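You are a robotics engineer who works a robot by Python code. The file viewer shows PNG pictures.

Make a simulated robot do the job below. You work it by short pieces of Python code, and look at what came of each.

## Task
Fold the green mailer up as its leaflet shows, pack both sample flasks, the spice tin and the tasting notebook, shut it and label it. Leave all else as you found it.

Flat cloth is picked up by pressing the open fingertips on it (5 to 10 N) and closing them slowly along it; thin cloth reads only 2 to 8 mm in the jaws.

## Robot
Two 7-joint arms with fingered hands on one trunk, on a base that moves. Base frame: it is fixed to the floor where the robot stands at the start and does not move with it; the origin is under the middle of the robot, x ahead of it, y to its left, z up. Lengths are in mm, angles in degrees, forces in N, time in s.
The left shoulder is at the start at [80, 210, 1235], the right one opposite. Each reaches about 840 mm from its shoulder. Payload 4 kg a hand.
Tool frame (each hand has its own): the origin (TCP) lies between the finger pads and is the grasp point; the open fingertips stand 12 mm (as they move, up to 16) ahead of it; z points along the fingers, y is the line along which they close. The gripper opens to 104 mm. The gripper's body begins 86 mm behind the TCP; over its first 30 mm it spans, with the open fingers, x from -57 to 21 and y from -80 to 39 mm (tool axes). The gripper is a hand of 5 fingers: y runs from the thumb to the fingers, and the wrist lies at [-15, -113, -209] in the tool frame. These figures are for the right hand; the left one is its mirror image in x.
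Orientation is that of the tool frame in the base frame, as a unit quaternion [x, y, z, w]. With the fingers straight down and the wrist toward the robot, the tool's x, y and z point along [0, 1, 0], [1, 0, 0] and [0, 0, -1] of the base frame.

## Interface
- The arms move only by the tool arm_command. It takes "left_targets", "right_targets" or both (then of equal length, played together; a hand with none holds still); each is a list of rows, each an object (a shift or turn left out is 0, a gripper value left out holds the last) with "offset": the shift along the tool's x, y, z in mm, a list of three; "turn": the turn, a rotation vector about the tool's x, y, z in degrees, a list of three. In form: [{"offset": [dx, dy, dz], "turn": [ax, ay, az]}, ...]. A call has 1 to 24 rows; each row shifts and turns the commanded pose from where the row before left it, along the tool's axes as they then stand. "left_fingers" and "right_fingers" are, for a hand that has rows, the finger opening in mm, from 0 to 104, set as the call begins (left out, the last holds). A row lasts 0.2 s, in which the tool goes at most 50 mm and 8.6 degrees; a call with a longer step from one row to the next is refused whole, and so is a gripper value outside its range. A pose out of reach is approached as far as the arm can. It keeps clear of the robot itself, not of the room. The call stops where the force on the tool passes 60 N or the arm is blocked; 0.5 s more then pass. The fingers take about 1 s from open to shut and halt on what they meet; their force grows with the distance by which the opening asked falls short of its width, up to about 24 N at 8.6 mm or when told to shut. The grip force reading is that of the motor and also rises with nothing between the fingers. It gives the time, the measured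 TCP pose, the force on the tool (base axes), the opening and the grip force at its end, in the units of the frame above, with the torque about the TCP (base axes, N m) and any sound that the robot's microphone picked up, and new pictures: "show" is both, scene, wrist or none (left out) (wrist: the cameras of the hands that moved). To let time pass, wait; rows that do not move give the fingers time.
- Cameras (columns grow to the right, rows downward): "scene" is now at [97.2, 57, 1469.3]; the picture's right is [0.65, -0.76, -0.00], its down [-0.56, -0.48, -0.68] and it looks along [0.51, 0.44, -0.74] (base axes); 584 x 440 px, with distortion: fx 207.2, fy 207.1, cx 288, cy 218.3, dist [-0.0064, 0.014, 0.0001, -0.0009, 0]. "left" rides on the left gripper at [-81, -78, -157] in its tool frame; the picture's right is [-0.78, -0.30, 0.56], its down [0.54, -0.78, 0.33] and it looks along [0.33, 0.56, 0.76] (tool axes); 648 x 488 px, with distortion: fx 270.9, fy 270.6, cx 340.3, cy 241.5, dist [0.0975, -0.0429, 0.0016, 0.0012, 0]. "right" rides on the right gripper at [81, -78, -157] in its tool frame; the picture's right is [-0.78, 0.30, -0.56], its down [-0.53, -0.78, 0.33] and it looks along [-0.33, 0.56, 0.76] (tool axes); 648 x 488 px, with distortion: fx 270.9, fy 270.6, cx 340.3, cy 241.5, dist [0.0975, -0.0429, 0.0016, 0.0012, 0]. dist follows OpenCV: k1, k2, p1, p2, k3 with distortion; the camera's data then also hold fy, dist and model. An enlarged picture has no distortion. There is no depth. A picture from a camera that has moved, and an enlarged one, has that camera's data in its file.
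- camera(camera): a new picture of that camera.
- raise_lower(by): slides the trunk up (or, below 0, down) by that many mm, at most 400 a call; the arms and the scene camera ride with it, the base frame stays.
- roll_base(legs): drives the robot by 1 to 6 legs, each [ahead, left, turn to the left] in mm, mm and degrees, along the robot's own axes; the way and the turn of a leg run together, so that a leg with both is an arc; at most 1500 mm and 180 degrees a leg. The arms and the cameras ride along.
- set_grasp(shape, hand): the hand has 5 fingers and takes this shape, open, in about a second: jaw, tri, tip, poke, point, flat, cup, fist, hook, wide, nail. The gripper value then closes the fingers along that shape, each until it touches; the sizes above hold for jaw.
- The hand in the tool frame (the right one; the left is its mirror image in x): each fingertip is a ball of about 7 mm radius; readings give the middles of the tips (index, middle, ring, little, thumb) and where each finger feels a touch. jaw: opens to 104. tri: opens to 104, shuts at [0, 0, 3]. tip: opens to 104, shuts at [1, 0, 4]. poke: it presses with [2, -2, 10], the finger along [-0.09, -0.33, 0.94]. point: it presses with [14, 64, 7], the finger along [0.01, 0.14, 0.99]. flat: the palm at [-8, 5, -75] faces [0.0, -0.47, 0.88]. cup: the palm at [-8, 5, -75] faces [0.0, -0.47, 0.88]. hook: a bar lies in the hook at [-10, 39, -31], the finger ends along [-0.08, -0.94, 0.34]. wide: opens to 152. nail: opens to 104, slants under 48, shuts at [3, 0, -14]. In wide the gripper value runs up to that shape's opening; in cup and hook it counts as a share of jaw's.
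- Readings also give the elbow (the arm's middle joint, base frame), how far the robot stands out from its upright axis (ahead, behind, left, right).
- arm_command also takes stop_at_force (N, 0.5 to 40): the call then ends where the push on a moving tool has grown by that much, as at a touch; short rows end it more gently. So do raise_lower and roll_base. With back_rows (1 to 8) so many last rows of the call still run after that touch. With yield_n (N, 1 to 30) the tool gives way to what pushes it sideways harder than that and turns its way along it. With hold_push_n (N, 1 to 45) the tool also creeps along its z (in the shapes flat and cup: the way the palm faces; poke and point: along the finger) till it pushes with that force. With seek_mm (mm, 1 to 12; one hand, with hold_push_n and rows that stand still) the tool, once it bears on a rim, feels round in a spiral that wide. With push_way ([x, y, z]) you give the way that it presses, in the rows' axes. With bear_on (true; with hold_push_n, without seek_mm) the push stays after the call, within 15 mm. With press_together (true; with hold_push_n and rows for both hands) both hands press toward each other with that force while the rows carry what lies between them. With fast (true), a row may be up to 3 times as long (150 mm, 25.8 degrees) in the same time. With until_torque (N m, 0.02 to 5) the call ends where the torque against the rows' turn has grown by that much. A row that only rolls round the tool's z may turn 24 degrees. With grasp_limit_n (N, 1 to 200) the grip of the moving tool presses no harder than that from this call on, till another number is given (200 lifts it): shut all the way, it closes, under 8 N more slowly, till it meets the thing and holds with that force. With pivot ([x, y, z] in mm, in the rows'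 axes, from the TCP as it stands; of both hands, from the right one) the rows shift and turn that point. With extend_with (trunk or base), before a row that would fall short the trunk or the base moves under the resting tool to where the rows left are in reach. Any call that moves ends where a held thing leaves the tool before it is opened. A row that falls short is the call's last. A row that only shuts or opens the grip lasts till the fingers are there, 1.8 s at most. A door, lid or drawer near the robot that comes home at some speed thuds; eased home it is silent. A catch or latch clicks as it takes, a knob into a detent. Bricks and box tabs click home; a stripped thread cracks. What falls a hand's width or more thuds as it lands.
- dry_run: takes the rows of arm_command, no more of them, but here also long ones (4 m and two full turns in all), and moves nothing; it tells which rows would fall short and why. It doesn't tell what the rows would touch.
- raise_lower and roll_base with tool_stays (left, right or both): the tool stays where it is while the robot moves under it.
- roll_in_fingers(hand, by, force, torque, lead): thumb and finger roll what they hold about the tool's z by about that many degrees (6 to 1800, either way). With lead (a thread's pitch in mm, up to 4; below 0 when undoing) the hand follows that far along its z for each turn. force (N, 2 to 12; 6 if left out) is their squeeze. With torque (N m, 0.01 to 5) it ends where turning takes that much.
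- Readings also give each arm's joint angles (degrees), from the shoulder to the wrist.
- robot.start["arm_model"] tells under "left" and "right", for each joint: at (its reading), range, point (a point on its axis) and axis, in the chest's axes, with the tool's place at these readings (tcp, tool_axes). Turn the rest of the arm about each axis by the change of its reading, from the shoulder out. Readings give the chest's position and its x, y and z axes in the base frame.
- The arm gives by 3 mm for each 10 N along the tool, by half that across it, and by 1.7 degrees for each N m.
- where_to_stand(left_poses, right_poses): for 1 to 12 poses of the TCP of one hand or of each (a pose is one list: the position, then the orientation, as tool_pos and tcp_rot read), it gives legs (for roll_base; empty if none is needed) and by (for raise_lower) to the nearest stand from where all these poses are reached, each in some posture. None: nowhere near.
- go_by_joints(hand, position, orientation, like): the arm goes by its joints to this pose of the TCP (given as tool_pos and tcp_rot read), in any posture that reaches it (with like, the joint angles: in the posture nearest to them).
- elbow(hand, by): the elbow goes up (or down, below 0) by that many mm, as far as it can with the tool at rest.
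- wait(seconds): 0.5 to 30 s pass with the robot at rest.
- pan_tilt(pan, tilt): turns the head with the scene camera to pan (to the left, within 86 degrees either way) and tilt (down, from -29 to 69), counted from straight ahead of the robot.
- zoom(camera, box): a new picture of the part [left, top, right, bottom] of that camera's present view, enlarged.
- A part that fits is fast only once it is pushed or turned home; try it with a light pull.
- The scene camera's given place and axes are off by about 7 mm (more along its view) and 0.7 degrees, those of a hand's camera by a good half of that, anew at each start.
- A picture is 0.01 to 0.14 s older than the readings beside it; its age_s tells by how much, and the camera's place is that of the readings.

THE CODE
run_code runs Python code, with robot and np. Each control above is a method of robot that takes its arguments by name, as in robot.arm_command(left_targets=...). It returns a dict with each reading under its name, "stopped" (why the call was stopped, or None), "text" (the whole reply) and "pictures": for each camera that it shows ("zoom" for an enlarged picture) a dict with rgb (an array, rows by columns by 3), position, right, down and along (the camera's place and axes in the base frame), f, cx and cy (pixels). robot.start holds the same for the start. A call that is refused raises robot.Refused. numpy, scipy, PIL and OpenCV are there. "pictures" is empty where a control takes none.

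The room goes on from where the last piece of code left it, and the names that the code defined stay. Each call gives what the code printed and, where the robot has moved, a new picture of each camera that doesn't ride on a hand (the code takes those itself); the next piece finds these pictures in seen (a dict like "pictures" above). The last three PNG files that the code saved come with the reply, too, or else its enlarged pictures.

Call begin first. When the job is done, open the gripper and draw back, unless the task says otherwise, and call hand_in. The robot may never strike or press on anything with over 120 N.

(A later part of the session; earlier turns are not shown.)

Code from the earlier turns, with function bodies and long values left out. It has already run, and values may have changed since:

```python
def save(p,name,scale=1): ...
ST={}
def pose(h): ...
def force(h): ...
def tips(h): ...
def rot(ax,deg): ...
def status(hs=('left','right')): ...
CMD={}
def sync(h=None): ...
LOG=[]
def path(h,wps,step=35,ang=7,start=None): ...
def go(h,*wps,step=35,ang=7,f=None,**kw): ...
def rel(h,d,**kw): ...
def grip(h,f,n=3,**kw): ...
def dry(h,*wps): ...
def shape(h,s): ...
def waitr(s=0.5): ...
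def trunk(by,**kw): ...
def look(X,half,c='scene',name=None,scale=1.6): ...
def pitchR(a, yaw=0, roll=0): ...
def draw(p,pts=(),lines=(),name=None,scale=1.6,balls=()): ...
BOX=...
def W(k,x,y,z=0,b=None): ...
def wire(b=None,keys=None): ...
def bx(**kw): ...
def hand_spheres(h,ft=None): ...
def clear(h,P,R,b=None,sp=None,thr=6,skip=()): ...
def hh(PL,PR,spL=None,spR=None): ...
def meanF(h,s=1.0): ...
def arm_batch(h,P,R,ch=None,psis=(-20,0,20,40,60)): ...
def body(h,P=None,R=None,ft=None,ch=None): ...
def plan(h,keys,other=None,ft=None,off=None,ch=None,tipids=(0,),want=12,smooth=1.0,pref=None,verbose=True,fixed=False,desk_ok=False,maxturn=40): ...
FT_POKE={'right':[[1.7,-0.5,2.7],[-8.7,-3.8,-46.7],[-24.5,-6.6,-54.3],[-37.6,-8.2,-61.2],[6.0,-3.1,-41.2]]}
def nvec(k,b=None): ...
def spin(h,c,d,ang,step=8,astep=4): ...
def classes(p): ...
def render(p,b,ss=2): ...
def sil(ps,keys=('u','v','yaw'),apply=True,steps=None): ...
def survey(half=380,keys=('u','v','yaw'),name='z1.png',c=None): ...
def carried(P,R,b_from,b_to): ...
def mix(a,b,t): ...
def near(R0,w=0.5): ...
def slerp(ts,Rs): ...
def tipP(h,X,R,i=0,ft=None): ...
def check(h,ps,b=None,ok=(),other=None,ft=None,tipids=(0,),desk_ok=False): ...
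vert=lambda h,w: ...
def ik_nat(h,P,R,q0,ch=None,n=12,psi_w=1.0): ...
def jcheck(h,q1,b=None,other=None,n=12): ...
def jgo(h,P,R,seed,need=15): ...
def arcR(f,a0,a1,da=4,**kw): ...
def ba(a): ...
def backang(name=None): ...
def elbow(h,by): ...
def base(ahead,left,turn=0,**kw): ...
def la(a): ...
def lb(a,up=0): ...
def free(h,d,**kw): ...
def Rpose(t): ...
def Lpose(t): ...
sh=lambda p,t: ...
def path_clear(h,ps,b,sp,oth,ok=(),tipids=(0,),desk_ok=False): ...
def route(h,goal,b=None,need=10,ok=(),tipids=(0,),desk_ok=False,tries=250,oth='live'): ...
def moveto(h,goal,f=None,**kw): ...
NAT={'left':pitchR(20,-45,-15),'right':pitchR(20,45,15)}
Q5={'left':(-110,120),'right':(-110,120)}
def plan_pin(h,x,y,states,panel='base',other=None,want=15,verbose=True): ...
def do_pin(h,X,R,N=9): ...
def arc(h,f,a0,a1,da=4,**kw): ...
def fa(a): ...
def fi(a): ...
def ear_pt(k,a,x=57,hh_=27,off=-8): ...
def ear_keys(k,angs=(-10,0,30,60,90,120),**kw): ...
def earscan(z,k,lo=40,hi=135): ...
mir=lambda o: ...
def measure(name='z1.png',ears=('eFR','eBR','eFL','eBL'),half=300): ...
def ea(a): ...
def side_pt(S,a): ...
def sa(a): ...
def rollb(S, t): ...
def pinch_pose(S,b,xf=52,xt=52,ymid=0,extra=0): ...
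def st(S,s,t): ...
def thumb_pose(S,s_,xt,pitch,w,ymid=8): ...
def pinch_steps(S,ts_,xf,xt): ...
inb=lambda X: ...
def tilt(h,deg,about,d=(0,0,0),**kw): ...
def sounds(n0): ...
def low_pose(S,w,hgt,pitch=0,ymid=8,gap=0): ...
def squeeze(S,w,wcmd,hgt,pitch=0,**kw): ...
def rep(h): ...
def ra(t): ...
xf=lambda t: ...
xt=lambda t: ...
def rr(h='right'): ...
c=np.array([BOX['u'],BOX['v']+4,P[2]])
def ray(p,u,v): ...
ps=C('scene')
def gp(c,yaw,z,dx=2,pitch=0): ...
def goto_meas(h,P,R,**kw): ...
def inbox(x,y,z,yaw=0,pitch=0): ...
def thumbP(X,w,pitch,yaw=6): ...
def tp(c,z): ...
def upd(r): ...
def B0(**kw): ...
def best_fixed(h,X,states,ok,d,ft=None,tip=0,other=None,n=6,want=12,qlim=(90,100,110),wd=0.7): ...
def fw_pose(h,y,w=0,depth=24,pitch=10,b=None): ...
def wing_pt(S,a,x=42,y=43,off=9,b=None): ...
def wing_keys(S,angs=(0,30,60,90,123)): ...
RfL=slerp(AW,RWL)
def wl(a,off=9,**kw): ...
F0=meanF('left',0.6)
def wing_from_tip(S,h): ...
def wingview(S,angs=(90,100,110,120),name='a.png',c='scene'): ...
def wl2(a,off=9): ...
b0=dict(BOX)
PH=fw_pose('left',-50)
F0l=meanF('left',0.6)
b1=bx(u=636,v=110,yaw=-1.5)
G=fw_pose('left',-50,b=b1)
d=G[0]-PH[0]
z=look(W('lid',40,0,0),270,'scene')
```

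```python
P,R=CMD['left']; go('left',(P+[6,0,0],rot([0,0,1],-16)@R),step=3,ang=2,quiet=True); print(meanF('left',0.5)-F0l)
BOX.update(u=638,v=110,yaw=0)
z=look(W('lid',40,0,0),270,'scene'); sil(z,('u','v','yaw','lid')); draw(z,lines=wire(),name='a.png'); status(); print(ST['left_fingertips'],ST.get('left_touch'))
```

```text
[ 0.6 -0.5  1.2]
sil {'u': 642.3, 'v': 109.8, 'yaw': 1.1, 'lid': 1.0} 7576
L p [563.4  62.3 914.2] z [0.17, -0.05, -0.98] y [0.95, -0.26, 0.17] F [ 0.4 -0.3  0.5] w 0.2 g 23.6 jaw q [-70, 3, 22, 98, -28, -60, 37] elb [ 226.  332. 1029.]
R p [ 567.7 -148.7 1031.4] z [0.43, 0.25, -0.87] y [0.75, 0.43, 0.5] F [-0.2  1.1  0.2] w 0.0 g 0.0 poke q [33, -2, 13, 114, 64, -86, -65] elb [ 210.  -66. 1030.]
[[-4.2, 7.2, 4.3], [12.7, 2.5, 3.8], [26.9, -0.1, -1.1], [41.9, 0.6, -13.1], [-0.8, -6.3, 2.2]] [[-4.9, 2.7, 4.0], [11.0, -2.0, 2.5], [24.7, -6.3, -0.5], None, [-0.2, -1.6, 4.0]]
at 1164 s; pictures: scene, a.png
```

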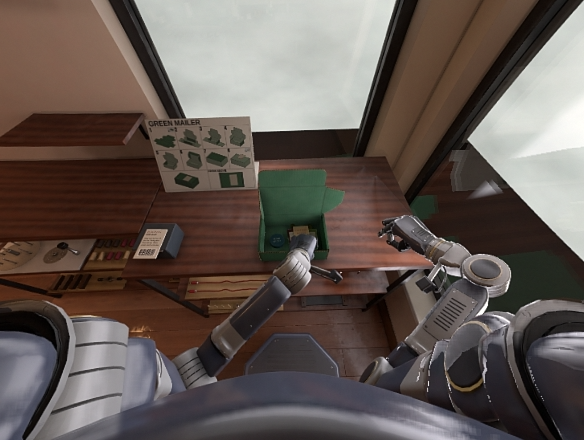

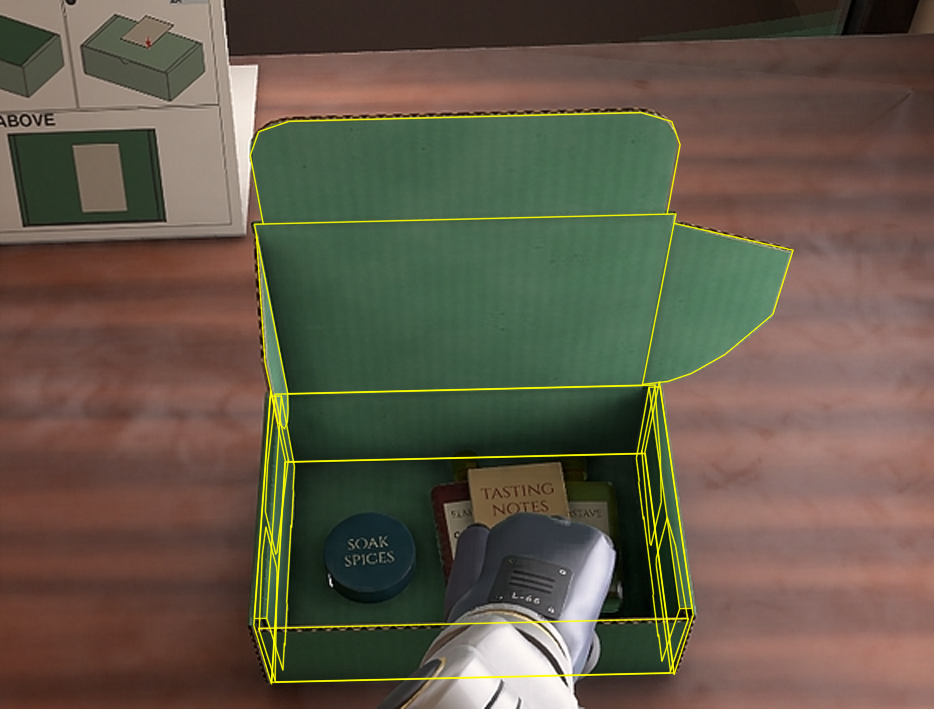

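```python
for i in range(6):
    rel('left',(0,0,-2),step=1,quiet=True); F=meanF('left',0.5)-F0l
    if F[2]>13: break
print(F,pose('left')[0]); b0=dict(BOX)
RWR=plan('right',wing_keys('R',(5,30,60,90,123)),other=body('left'),ft=FT_POKE['right'],want=8,pref=near(NAT['right'],0.1),q5=Q5['right'])
RfR=slerp((5,30,60,90,123),RWR)
def wr(a,off=9,**kw): return tipP('right',wing_pt('R',a,off=off,**kw)[0],RfR(a),0,FT_POKE['right'])
w=route('right',wr(0,20),ok=('wingR',)); print([p[0].round() for p in w]); print(dry('right',*w,*[wr(a) for a in (0,30,60,90,123)])[:200])
```

```text
[-1.7  1.5 13.5] [562.9  61.2 912. ]
cost 4.0
   [727. -39. 978.] (60, 135, 165) clr 8.1 arm 1.8 q [  42. -100.   34.] E [ 487. -151. 1178.]
   [708. -37. 978.] (60, 120, 150) clr 7.2 arm 0.8 q [ 52. -96.  42.] E [ 420. -184. 1111.]
   [689. -26. 977.] (60, 105, 135) clr 9.4 arm 0.2 q [ 55. -85.  46.] E [ 348. -193. 1069.]
   [679.  -6. 977.] (60, 90, 120) clr 13.9 arm 0.0 q [ 43. -78.  39.] E [ 290. -116. 1033.]
   [680.  18. 977.] (60, 90, 120) clr 12.3 arm 0.0 q [ 40. -76.  41.] E [ 289. -108. 1032.]
[array([ 569., -174., 1070.]), array([717., -97., 976.]), array([742., -41., 979.])]
every row is in reach
right fingertips at the last pose, as now bent (base frame): [[631.0, 257.0, 978.0], [638.0, 209.0, 997.0], [633.0, 193.0, 991.0], [630.0, 181.0, 986.0], [642.0, 223.0, 1005.0]]
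at 1170 s; pictures: scene
```

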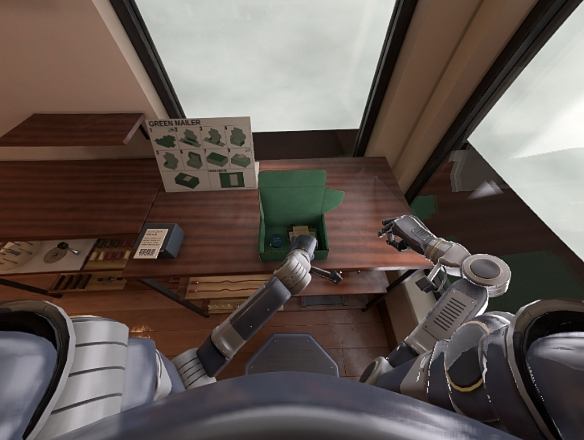

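```python
R0=wr(0,20)[1]
go('right',w[0],(np.array([715,-125,985.]),R0),(np.array([745,-90,980.]),R0),wr(0,20),step=30,quiet=True); status(['right'])
F0=meanF('right',0.6); n0=len(LOG)
for a in (0,10,20,32):
    go('right',wr(a),step=4,ang=4,quiet=True); F=meanF('right',0.5)-F0
    print(a,F,(tips('right')[0]-wing_pt('R',a)[0]).round(1),ST.get('right_touch',[None])[0],force('left'))
    if np.linalg.norm(F)>9: break
BOX.update(wingR=22)
z=look(W('lid',70,-20,0),260,'scene'); sil(z,('wingR','lid'),steps=[10,4]); draw(z,lines=wire(),name='a.png'); print(sounds(n0))
```

```text
R p [739.7 -40.3 980.5] z [-0.61, 0.61, -0.51] y [0.53, -0.16, -0.83] F [-0.5 -0.4 -0.3] w 0.0 g 0.1 poke q [7, 68, 2, 15, 20, -96, 27] elb [ 502. -123. 1196.]
0 [-0.   0.4 -1.1] [-0.1  0.2  0.3] None [-2.5  0.7  9.8]
10 [ 1.2  0.5 -0.9] [-1.2  1.5  0.8] [-0.9, -2.2, 7.0] [-2.7 -0.1 10.8]
20 [ 1.   0.3 -0.7] [-0.3  1.2  2.2] [-1.1, -2.0, 6.5] [-1.1  0.1  9.8]
32 [ 2.4  0.3 -0.1] [-1.4  0.4  1.8] [-1.6, -0.9, 8.1] [-3.4  0.5  9.9]
sil {'wingR': 20.5, 'lid': 7.6} 7037
[]
at 1182 s; pictures: scene, a.png
```

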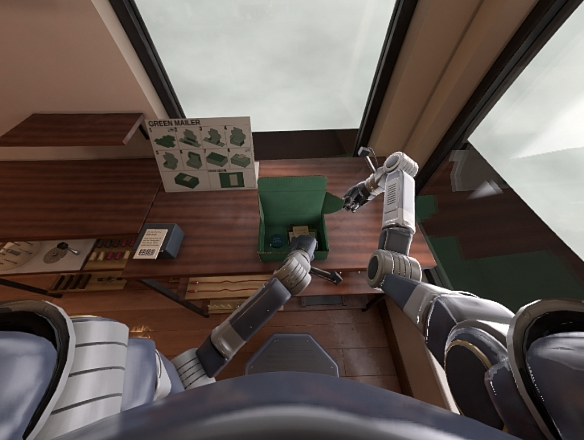

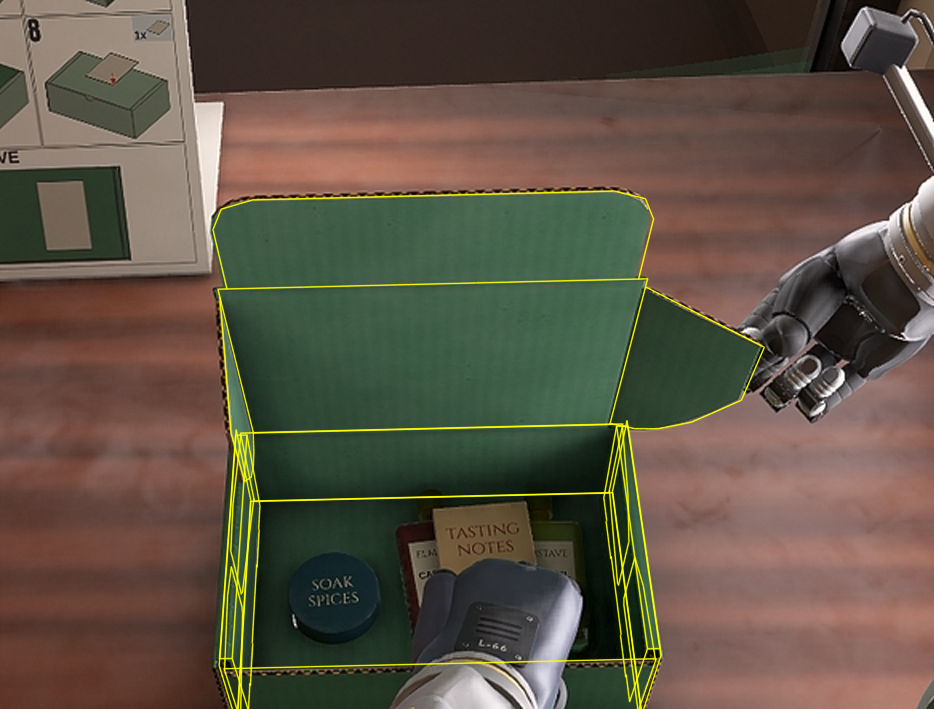

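```python
prev=32
for a in (55,80,108):
    arc('right',wr,prev,a); prev=a; F=meanF('right',0.5)-F0
    print(a,F,(tips('right')[0]-wing_pt('R',a)[0]).round(1),ST.get('right_touch',[None])[0],force('left'))
    if np.linalg.norm(F)>9: break
BOX.update(wingR=prev-2,lid=2)
z=look(W('lid',40,0,0),270,'scene'); sil(z,('u','v','yaw','lid')); draw(z,lines=wire(),name='a.png'); print(sounds(n0),wing_from_tip('R','right'))
wingview('R',name='b.png');
```

```text
55 [ 2.  -2.1 -0.5] [-0.5 -0.7  0.6] [1.3, -0.6, 8.3] [-1.2  0.   9.3]
80 [ 0.  -2.6  0.5] [ 0.9 -0.8  1.1] [2.4, 0.0, 7.6] [-0.8  0.4  9.3]
108 [ 0.6 -3.   0.1] [ 0.1 -0.2 -0.1] [4.0, 8.3, 10.7] [ 0.4  0.5 10.3]
sil {'u': 641.9, 'v': 111.3, 'yaw': 1.1, 'lid': 4.3} 8229
[] (106.9, 38.8, 45.3)
at 1189 s; pictures: scene, a.png, b.png
```

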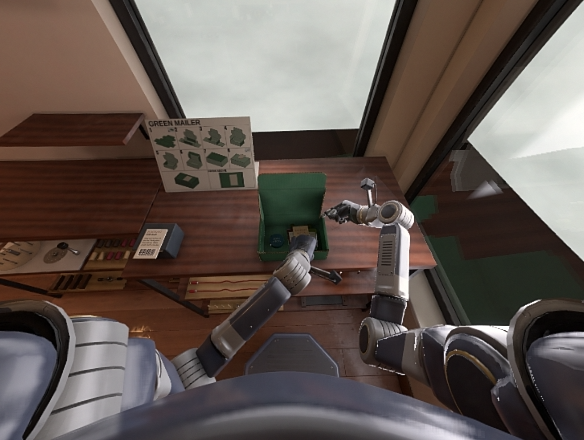

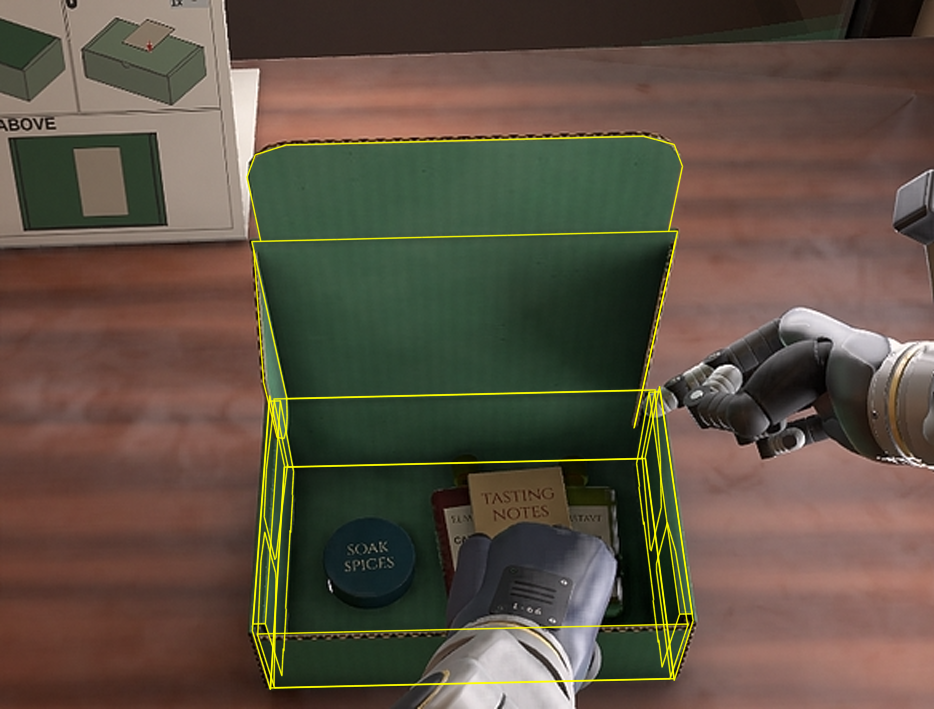

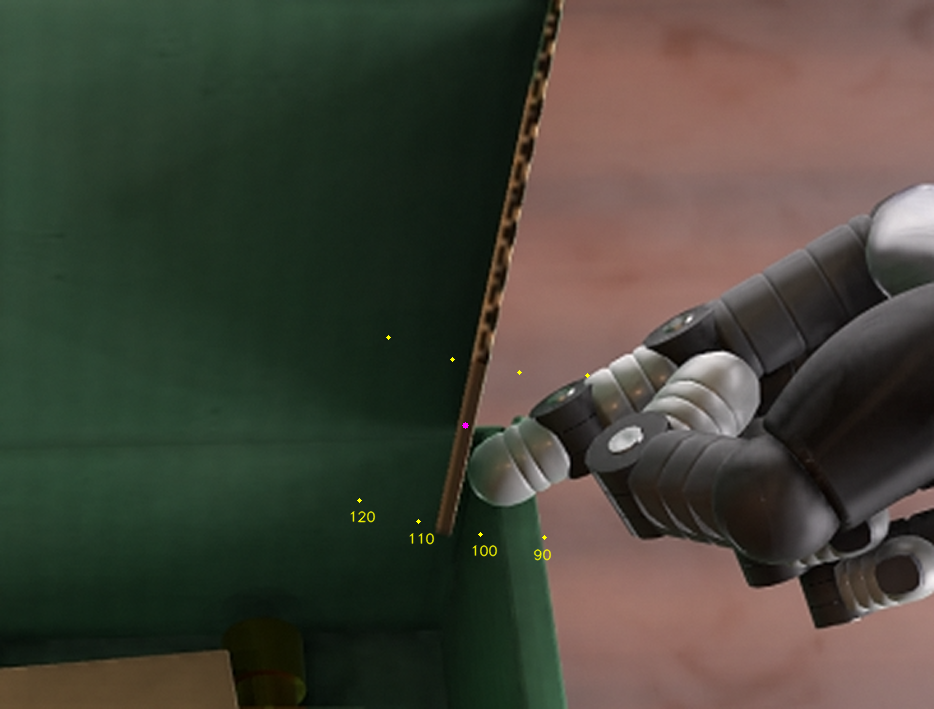

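```python
waitr(2.0)
arc('right',wr,108,128,da=3); print(meanF('right',0.5)-F0, wing_from_tip('R','right'))
wingview('R',(110,120,130),'a.png'); waitr(2.5)
arc('right',wr,128,75,da=4); waitr(1.0); print(ST.get('right_touch'))
z=look(W('lid',40,0,0),270,'scene'); BOX['wingR']=94; sil(z,('u','v','yaw','lid'))
wingview('R',(80,90,100,110),'b.png'); wingview('L',(80,90,100,110),'c.png');
```

```text
[-0.5 -2.5  0.7] (127.8, 37.9, 46.2)
None
sil {'u': 642.5, 'v': 111.1, 'yaw': 1.7, 'lid': 0.7} 8386
at 1199 s; pictures: scene, a.png, b.png, c.png
```

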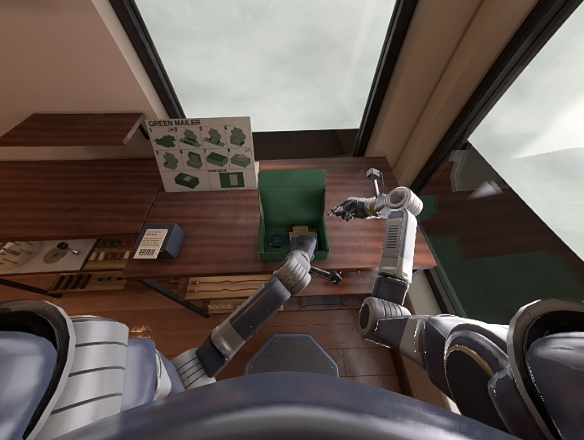

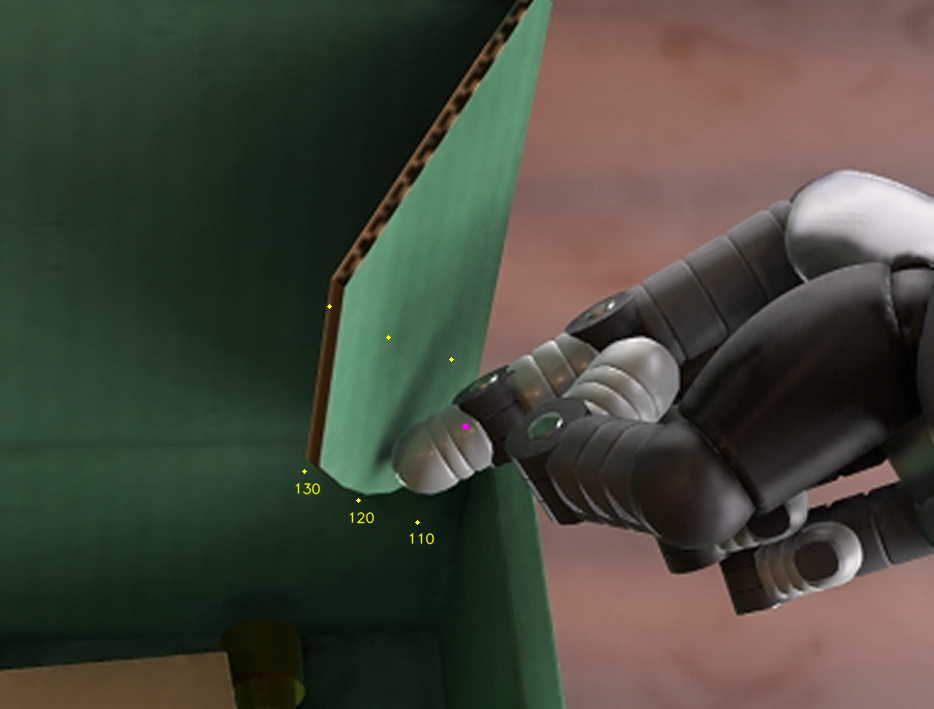

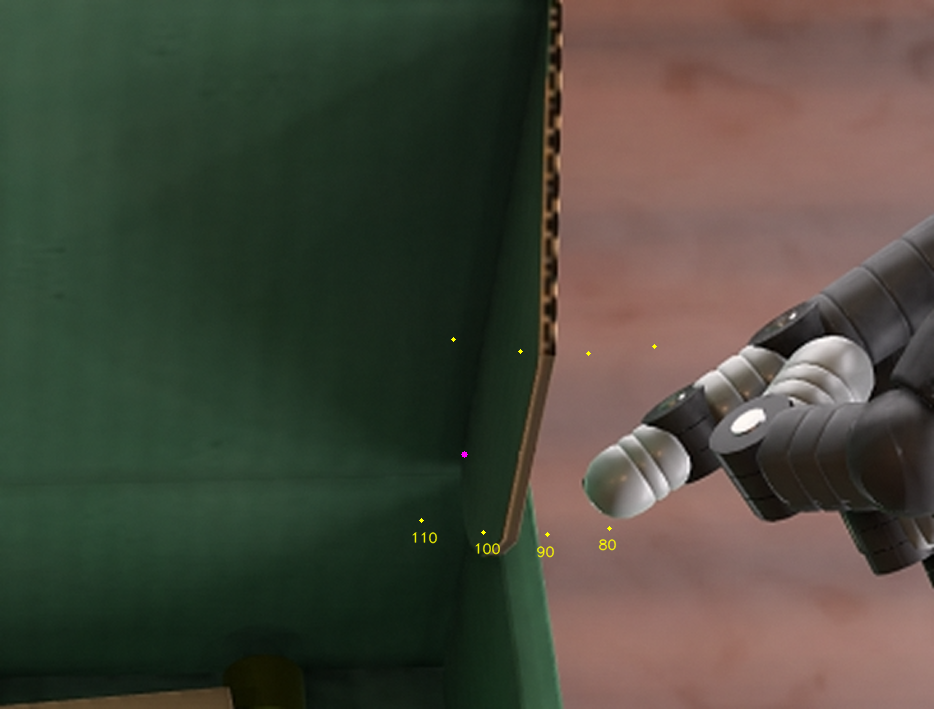

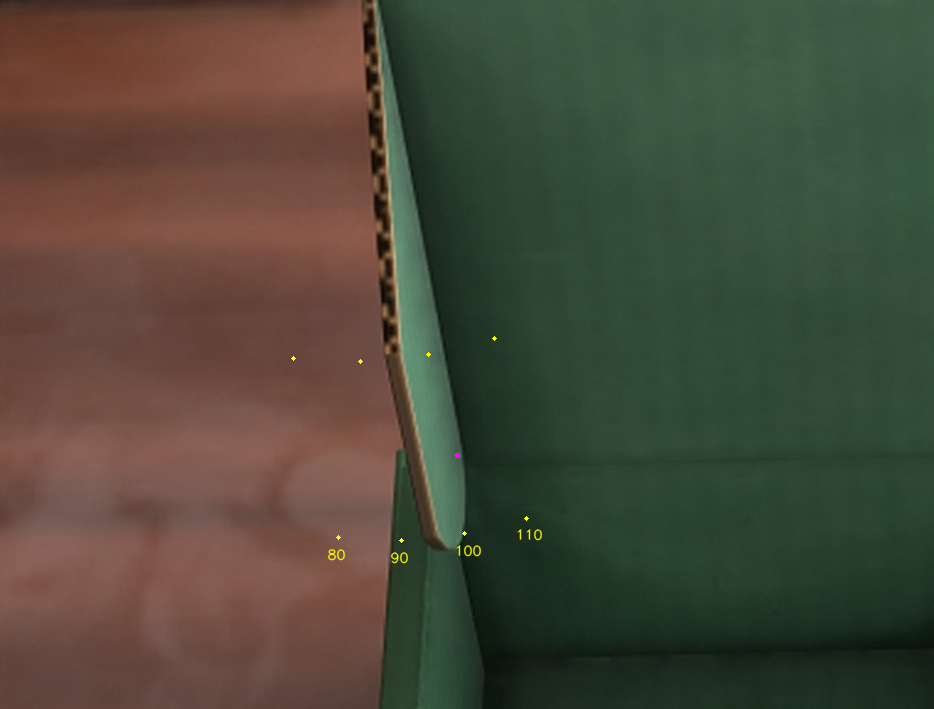

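```python
BOX.update(wingR=96,wingL=94.5)
go('right',(CMD['right'][0]+[-20,-60,40],CMD['right'][1]),quiet=True)
rel('left',(0,0,7),step=2,quiet=True); grip('left',30,4,quiet=True); sync('left'); rel('left',(-8,0,60),step=12,quiet=True)
go('left',(np.array([580,170,1020.]),pitchR(45,-15,0)),quiet=True); shape('left','poke'); grip('left',0,2,quiet=True); status()
z=look(W('lid',40,0,0),270,'scene'); sil(z,('u','v','yaw','lid')); draw(z,lines=wire(),name='a.png'); b0=dict(BOX)
TS=[B0(tuck=t) for t in (0,30,60,80,92)]
for xl,yl in ((130,20),(122,20)):
    print(xl,yl); best_fixed('left',W('lid',xl,yl,9,b0),TS,('lid',),(1,0,0),n=6,qlim=(110,100,120),want=8)
```

```text
L p [ 579.4  169.9 1021.3] z [0.69, -0.18, -0.71] y [0.68, -0.18, 0.71] F [-0.9 -0.2 -0.6] w 0.0 g 0.2 poke q [-69, -28, 22, 116, -68, -36, 80] elb [ 173.  476. 1070.]
R p [ 663.7  -78.8 1019.8] z [-0.12, 0.85, -0.51] y [0.83, -0.2, -0.53] F [-0.5  0.5 -0.4] w 0.0 g 0.1 poke q [11, 26, 17, 86, 36, -101, 29] elb [ 348. -105. 1050.]
sil {'u': 641.9, 'v': 110.4, 'yaw': 1.7, 'lid': 0.5} 12724
130 20
(110, 30, 135) c 7.96 clr -0.7 align 0.59 q [-70. -58. -63.] E [ 290.  309. 1034.] W [ 475.   76. 1078.]
(110, 15, 135) c 9.86 clr -1.9 align 0.71 q [-60. -39. -73.] E [ 261.  351. 1030.] W [ 468.  138. 1078.]
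(110, 0, 135) c 11.27 clr -2.2 align 0.78 q [ -27.  -20. -104.] E [ 240.  378. 1032.] W [ 478.  200. 1078.]
(110, 45, 120) c 19.54 clr -6.0 align 0.4 q [-83. -67. -39.] E [ 308.  279. 1041.] W [ 487.   38. 1059.]
(110, 30, 120) c 20.76 clr -6.5 align 0.57 q [-79. -48. -43.] E [ 276.  326. 1031.] W [ 470.   98. 1059.]
(110, 15, 120) c 22.09 clr -7.0 align 0.71 q [-71. -27. -49.] E [ 249.  363. 1030.] W [ 470.  161. 1059.]
122 20
(110, 30, 135) c 1.07 clr 6.6 align 0.59 q [-71. -58. -61.] E [ 289.  310. 1033.] W [ 475.   76. 1070.]
(110, 15, 135) c 1.1 clr 6.1 align 0.71 q [-61. -38. -71.] E [ 260.  351. 1029.] W [ 468.  138. 1070.]
(110, 0, 135) c 2.04 clr 5.8 align 0.78 q [ -29.  -18. -101.] E [ 238.  378. 1031.] W [ 478.  200. 1070.]
(110, 30, 120) c 4.96 clr 1.5 align 0.57 q [-81. -48. -41.] E [ 275.  326. 1031.] W [ 470.   98. 1051.]
(110, 15, 120) c 5.68 clr 1.0 align 0.71 q [-74. -26. -46.] E [ 248.  363. 1030.] W [ 470.  161. 1051.]
(110, 15, 150) c 7.15 clr -0.3 align 0.72 q [-58. -51. -86.] E [ 274.  334. 1030.] W [ 470.  112. 1084.]
at 1210 s; pictures: scene, a.png
```

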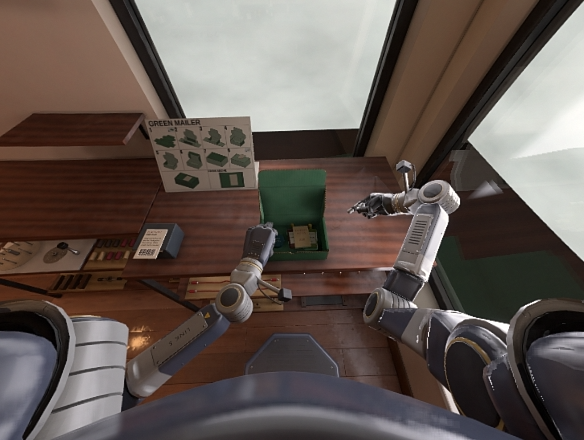

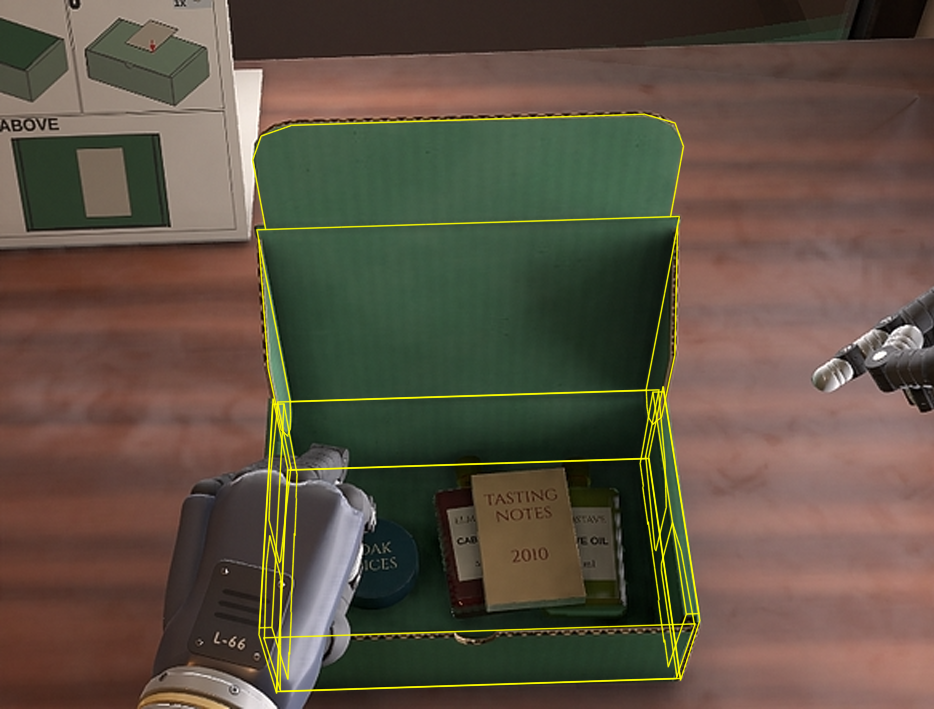

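```python
RS=pitchR(110,12,135)
def sup(xl,off=9,yl=10): return tipP('left',W('lid',xl,yl,off,b0),RS,0,FT_POKE['left'])
spL=hand_spheres('left',FT_POKE['left'])
for xl,t in ((128,80),(128,88),(112,104),(105,108)): print(xl,t,clear('left',*sup(xl),B0(tuck=t),sp=spL,thr=9))
oth=body('left',*sup(125),ft=FT_POKE['left'])
def tk_pt(t,x=54,y=0,off=9): return W('tuck',x,y,-off,B0(tuck=t))
AT=(0,30,60,85,108)
keys=[(tk_pt(t),B0(tuck=t),('tuck',),nvec('tuck',B0(tuck=t))) for t in AT]
RT=plan('right',keys,other=oth,ft=FT_POKE['right'],want=8,pref=near(NAT['right'],0.05),q5=Q5['right'])
RfT=slerp(AT,RT)
def tr(t,off=9,**kw): return tipP('right',tk_pt(t,off=off,**kw),RfT(t),0,FT_POKE['right'])
Ls=[(np.array([590,170,1090.]),pitchR(80,0,40)),(np.array([600,140,1080.]),pitchR(100,10,90)),sup(128,90),sup(128,20),sup(128)]
ps=path('left',Ls,step=15,ang=8); c,ac=path_clear('left',ps,b0,spL,body('right'),('lid',)); print(c.round())
print(dry('left',*Ls)[:300])
```

```text
128 80 {('lid', 10): 3.5, ('lid', 0): 1.0}
128 88 {('lid', 10): 3.5, ('lid', 0): 1.0, ('tuck', 13): 5.3, ('tuck', 3): 7.7, ('tuck', 14): 5.2}
112 104 {('lid', 10): 3.5, ('lid', 0): 1.0, ('tuck', 13): 3.3, ('tuck', 3): 6.0, ('tuck', 14): 2.7}
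105 108 {('lid', 10): 3.5, ('lid', 0): 1.0, ('tuck', 13): 5.5, ('tuck', 3): 8.7, ('tuck', 14): 5.3}
no pose for key 4 best clearance -5.0
Traceback (most recent call last):
  File "code178", line 10, in <module>
    RfT=slerp(AT,RT)
  File "code46", line 11, in slerp
    s=Slerp(ts,Rot.from_matrix(np.array(Rs))); return lambda t:s(float(np.clip(t,ts[0],ts[-1]))).as_matrix()
               ~~~~~~~~~~~~~~~^^^^^^^^^^^^^^
ValueError: Expected `matrix` to have shape (3, 3) or (N, 3, 3), got ()
at 1210 s; pictures: none, as the robot has not moved
```

```python
def tk_pt(t,x=54,y=-22,off=9): return W('tuck',x,y,-off,B0(tuck=t))
othl=body('left',*sup(105),ft=FT_POKE['left'])
keys=[(tk_pt(t),B0(tuck=t),('tuck',),nvec('tuck',B0(tuck=t)),oth if t<90 else othl) for t in AT]
RT=plan('right',keys,ft=FT_POKE['right'],want=8,pref=near(NAT['right'],0.05),q5=Q5['right'])
RfT=slerp(AT,RT)
def tr(t,off=9,**kw): return tipP('right',tk_pt(t,off=off,**kw),RfT(t),0,FT_POKE['right'])
Ls=[(np.array([590,170,1090.]),pitchR(80,0,40)),(np.array([600,140,1080.]),pitchR(100,10,90)),sup(128,90),sup(128,20),sup(128)]
ps=path('left',Ls,step=15,ang=8); c,ac=path_clear('left',ps,b0,spL,body('right'),('lid',)); print(c.round())
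print(dry('left',*Ls)[:300])
```

```text
cost 10.3
   [ 727.   91. 1139.] (20, 0, -15) clr 7.3 arm 0.1 q [-13. -83.  -3.] E [ 370.   -7. 1072.]
   [ 699.   90. 1136.] (10, 30, 15) clr 5.5 arm 0.7 q [ -5. -97.   1.] E [ 390.  -12. 1082.]
   [ 676.   89. 1119.] (20, 30, 15) clr 10.4 arm 0.1 q [ -2. -84.   2.] E [ 328.  -33. 1048.]
   [ 665.   89. 1098.] (20, 30, 15) clr 2.6 arm 0.1 q [ -3. -80.   3.] E [ 303.  -40. 1040.]
   [ 664.   89. 1076.] (20, 30, 15) clr 0.7 arm 0.0 q [ -2. -75.   3.] E [ 287.  -46. 1035.]
[67. 70. 69. 68. 67. 68. 71. 72. 72. 74. 75. 76. 78. 80. 81. 81. 82. 78. 71. 64. 64. 57. 44. 32. 21. 15.]
every row is in reach
left fingertips at the last pose, as now bent (base frame): [[622.0, 362.0, 1063.0], [583.0, 331.0, 1055.0], [577.0, 317.0, 1065.0], [574.0, 305.0, 1072.0], [584.0, 345.0, 1046.0]]
at 1210 s; pictures: scene
```

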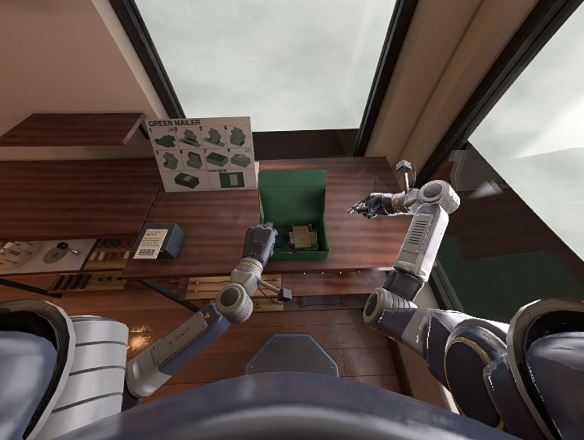

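```python
def sup(xl,off=9,yl=0): return tipP('left',W('lid',xl,yl,off,b0),RS,0,FT_POKE['left'])
def tk_pt(t,x=53,y=-10,off=9): return W('tuck',x,y,-off,B0(tuck=t))
RfT=slerp((0,30,60,108),[pitchR(8,10,0),pitchR(10,20,5),pitchR(15,30,15),pitchR(20,30,15)])
spR=hand_spheres('right',FT_POKE['right'])
for t in (0,15,30,60,85,108): print(t,hh(sup(128 if t<90 else 105),tr(t),spL,spR),clear('right',*tr(t),B0(tuck=t),sp=spR,thr=6), arm_batch('right',tr(t)[0][None],tr(t)[1][None])[3].round())
Ls=[(np.array([590,170,1090.]),pitchR(80,0,40)),(np.array([600,140,1080.]),pitchR(100,10,90)),sup(128,90),sup(128,20)]
Rs=[(np.array([660,-90,1120.]),pitchR(40,60,75)),(np.array([690,-40,1195.]),pitchR(20,25,15)),(tr(0,20)[0]+[0,0,45],tr(0)[1]),tr(0,20)]
print(dry('right',*Rs,*[tr(t) for t in (0,30,60,85,108)])[:300])
ps=path('right',Rs,step=15,ang=8); c,ac=path_clear('right',ps,b0,spR,body('left'),('tuck',)); print(c.round())
```

```text
0 (64, 0, 0) {('tuck', 10): 4.4, ('tuck', 0): 1.0, ('tuck', 14): 4.9} [[-13. -95.   4.]]
15 (62, 0, 0) {('tuck', 10): 5.5, ('tuck', 0): 1.0, ('tuck', 14): 3.6} [[-11. -96.   2.]]
30 (60, 0, 0) {('tuck', 0): 1.0, ('tuck', 14): 4.7} [[ -8. -96.   1.]]
60 (41, 12, 0) {('tuck', 0): 1.0} [[  4. -90.  18.]]
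85 (21, 12, 0) {('tuck', 0): 1.0} [[ -5. -83.   3.]]
108 (23, 12, 0) {('tuck', 10): 5.6, ('tuck', 0): 1.0} [[ -4. -75.   4.]]
every row is in reach
right fingertips at the last pose, as now bent (base frame): [[586.0, 330.0, 1078.0], [579.0, 305.0, 1123.0], [584.0, 288.0, 1128.0], [589.0, 276.0, 1133.0], [571.0, 319.0, 1119.0]]
[79. 80. 82. 85. 89. 96. 99. 99. 99. 93. 87. 84. 81. 81. 70. 59. 52. 45. 42. 41. 41. 41. 42. 42. 27. 12. -3.]
at 1210 s; pictures: scene
```

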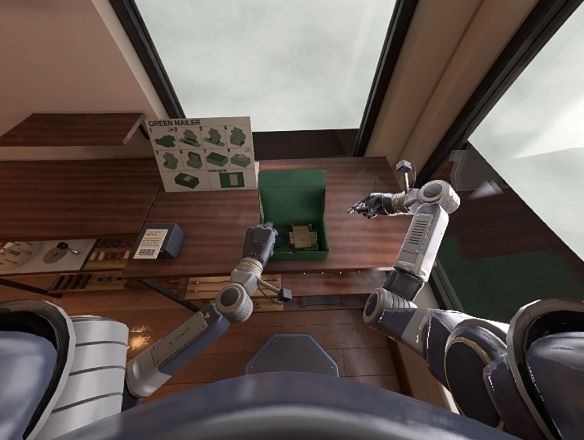

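```python
trunk(80); status()
RfT=slerp((0,30,60,108),[pitchR(-4,10,0),pitchR(0,20,5),pitchR(12,30,15),pitchR(20,30,15)])
for t,o in ((0,16),(0,9),(15,9),(30,9),(60,9),(85,9),(108,9)): print(t,o,hh(sup(128 if t<90 else 105),tr(t,o),spL,spR),clear('right',*tr(t,o),B0(tuck=t),sp=spR,thr=8), arm_batch('right',tr(t)[0][None],tr(t)[1][None])[3].round())
Ls=[(np.array([590,170,1100.]),pitchR(80,0,40)),(np.array([600,140,1085.]),pitchR(100,10,90)),sup(128,90),sup(128,20)]
Rs=[(np.array([660,-90,1160.]),pitchR(40,60,75)),(np.array([690,-40,1200.]),pitchR(20,25,15)),(tr(0,16)[0]+[0,0,45],tr(0)[1]),tr(0,16)]
print(dry('right',*Rs,*[tr(t) for t in (0,30,60,85,108)])[:200]); print(dry('left',*Ls,sup(128),sup(105))[:200])
```

```text
L p [ 581.1  168.9 1099.2] z [0.69, -0.18, -0.71] y [0.68, -0.18, 0.71] F [-0.2  0.2 -0.7] w 0.0 g 0.1 poke q [-70, -28, 21, 115, -68, -36, 80] elb [ 173.  476. 1154.]
R p [ 664.3  -77.9 1099.7] z [-0.12, 0.85, -0.51] y [0.83, -0.2, -0.53] F [ 0.  -0.2 -0.6] w 0.0 g 0.0 poke q [11, 26, 17, 86, 36, -100, 29] elb [ 346. -104. 1130.]
0 16 (66, 0, 0) {('tuck', 14): 1.0} [[-10. -94.   6.]]
0 9 (64, 0, 0) {('tuck', 10): 5.3, ('tuck', 0): 1.0, ('tuck', 14): 3.6} [[-10. -94.   6.]]
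15 9 (62, 0, 0) {('tuck', 10): 6.1, ('tuck', 0): 1.0, ('tuck', 14): 4.2} [[ -9. -94.   3.]]
30 9 (60, 0, 0) {('tuck', 10): 6.7, ('tuck', 0): 1.0, ('tuck', 14): 6.7} [[ -8. -93.   1.]]
60 9 (41, 12, 0) {('tuck', 10): 7.1, ('tuck', 0): 1.0} [[ -5. -78.   3.]]
85 9 (21, 12, 0) {('tuck', 10): 6.7, ('tuck', 0): 1.0} [[ -5. -69.   4.]]
108 9 (23, 12, 0) {('tuck', 10): 5.6, ('tuck', 0): 1.0} [[ -4. -58.   4.]]
every row is in reach
right fingertips at the last pose, as now bent (base frame): [[586.0, 327.0, 1078.0], [579.0, 302.0, 1122.0], [585.0, 286.0, 1127.0], [589.0, 274.0, 1132.0], [572.0, 316.0, 1118.
every row is in reach
left fingertips at the last pose, as now bent (base frame): [[625.0, 354.0, 1040.0], [585.0, 322.0, 1032.0], [579.0, 308.0, 1043.0], [576.0, 297.0, 1049.0], [587.0, 336.0, 1024.0
at 1212 s; pictures: scene
```

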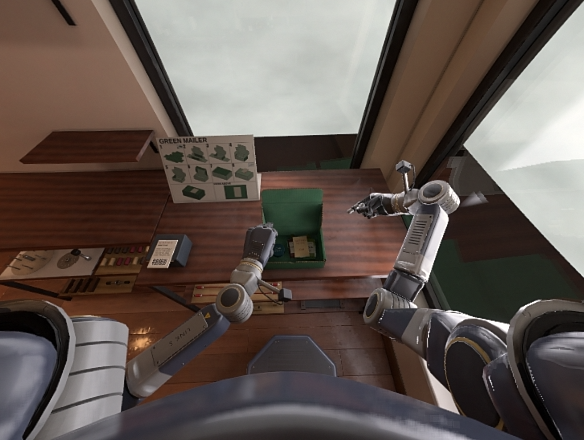

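```python
go('left',*Ls,step=25,quiet=True); waitr(0.5); print(tips('left')[0],W('lid',128,0,20,b0)); status(['left'])
def tk_pt(t,x=55,y=-10,off=9): return W('tuck',x,y,-off,B0(tuck=t))
Rs=[(np.array([660,-90,1160.]),pitchR(40,60,75)),(np.array([690,-40,1200.]),pitchR(20,25,15)),(tr(0,14)[0]+[0,0,45],tr(0)[1])]
go('right',*Rs,step=30,quiet=True); waitr(0.5); print(tips('right')[0],tk_pt(0,off=14)); status(['right'])
z=look(W('lid',130,0,0),170,'scene','a.png'); z=look(W('tuck',50,-10,0),110,'right','b.png')
```

```text
[ 699.3  111.6 1062.1] [ 697.8  112.1 1062.8]
L p [ 696.8  109.4 1062.4] z [0.92, 0.2, 0.34] y [0.38, -0.64, -0.67] F [-0.7  0.2 -0.2] w 0.0 g 0.1 poke q [-47, 4, 6, 77, -92, -28, -42] elb [ 233.  331. 1106.]
[ 730.2  103.  1187.5] [ 731.4  103.1 1140.1]
R p [ 731.    99.9 1190.3] z [-0.07, -0.02, -1.0] y [0.98, 0.17, -0.07] F [ 0.8 -0.5  0.1] w 0.0 g 0.1 poke q [-16, 50, -8, 81, -1, -98, 13] elb [ 443.  -30. 1197.]
at 1225 s; pictures: scene, a.png, b.png
```

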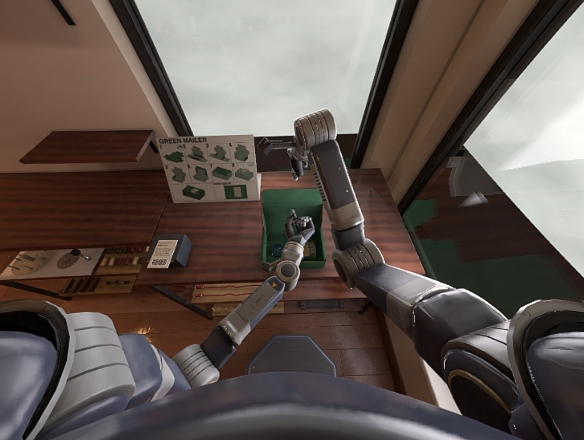

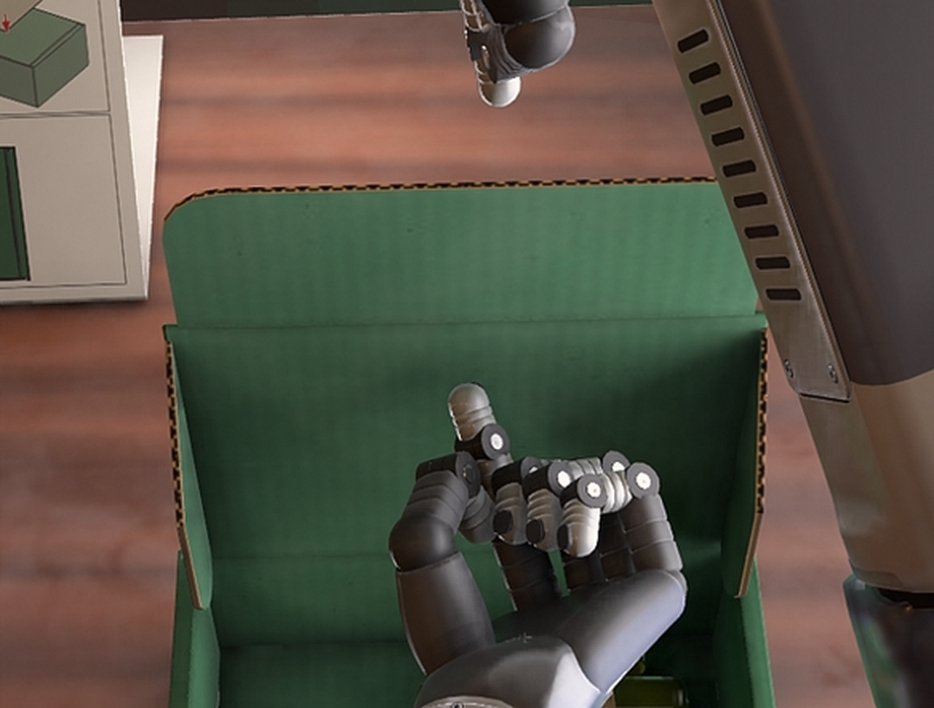

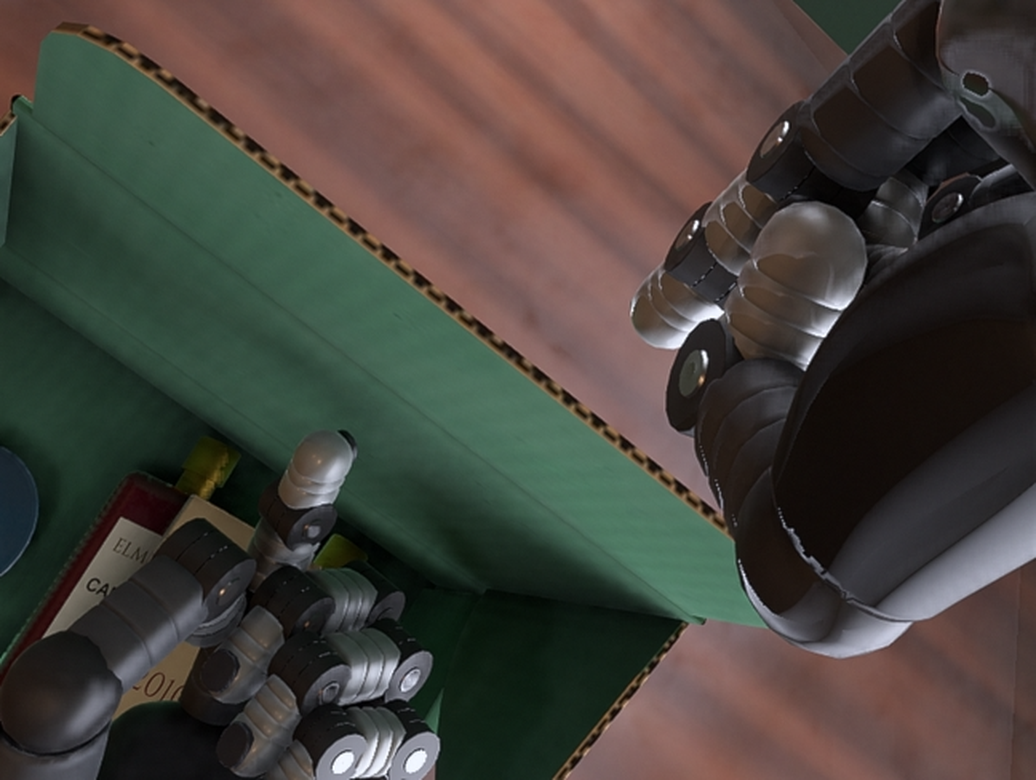

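```python
F0l=meanF('left',0.6); F0=force('right'); n0=len(LOG)
go('left',sup(128,8.5),step=3,quiet=True); print(meanF('left',0.5)-F0l,ST.get('left_touch'))
go('right',tr(0,14),step=6,quiet=True); print(meanF('right',0.5)-F0,ST.get('right_touch'),tips('right')[0]-tk_pt(0,off=14))
for t in (0,10,20,35):
    go('right',tr(t),step=4,ang=4,quiet=True); F=meanF('right',0.5)-F0
    print(t,F,(tips('right')[0]-tk_pt(t)).round(1),ST.get('right_touch'),force('left')-F0l,(tips('left')[0]-W('lid',128,0,8.5,b0)).round(1))
    if np.linalg.norm(F)>11: break
BOX.update(tuck=t-10)
z=look(W('lid',100,0,0),220,'scene'); draw(z,lines=wire(),name='a.png'); print(sounds(n0))
```

```text
[-0.4 -0.9  0.3] [[-5.3, 4.1, 10.7], None, None, None, None]
[ 1.  -0.8  1.1] None [-0.1  1.  -0. ]
0 [ 1.5 -1.   0.6] [-0.6 -0.5  2. ] [[3.1, -6.0, 4.1], None, None, None, None] [-1.1 -0.4 -1. ] [-0.5  2.  -0.1]
10 [ 3.6 -1.  -0.3] [-2.2 -0.7  0.9] [[3.9, -6.0, 4.1], None, None, None, None] [-4.2 -0.   1.2] [ 0.  -0.4 -1. ]
20 [ 3.8 -1.4  0.4] [ 1.6 -1.1  0.4] [[3.3, -2.7, 5.3], None, None, None, None] [-4.9 -0.9  0.5] [-0.8 -1.  -1. ]
35 [3.9 0.2 1.1] [-2.7  0.7  2.1] [[3.9, -6.1, 4.6], None, None, None, None] [-3.5 -1.5  1.4] [-0.6 -0.5 -1. ]
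[]
at 1236 s; pictures: scene, a.png
```

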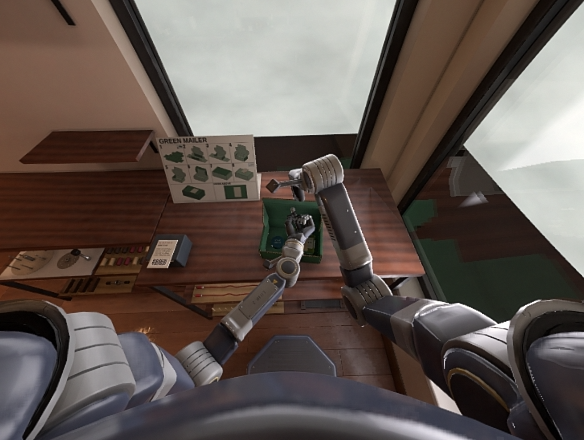

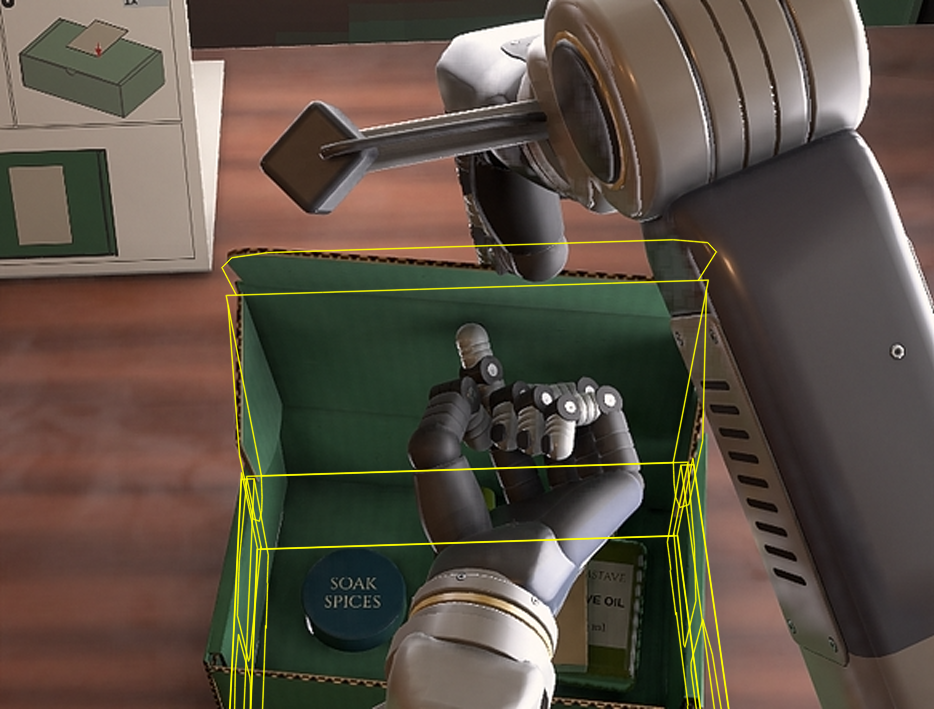

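```python
BOX.update(u=670,v=110,yaw=-6,lid=14,tuck=18)
z=look(W('lid',20,0,40),270,'scene'); sil(z,('u','v','yaw','lid','tuck'),steps=[10,8,3,5,8]); draw(z,lines=wire(),name='a.png'); save(z,'b.png',1.6)
z=look(W('lid',100,0,0),170,'right'); draw(z,lines=wire(),name='c.png')
```

```text
sil {'u': 675.4, 'v': 113.3, 'yaw': -6.2, 'lid': 13.6, 'tuck': 17.8} 9725
at 1236 s; pictures: a.png, b.png, c.png
```

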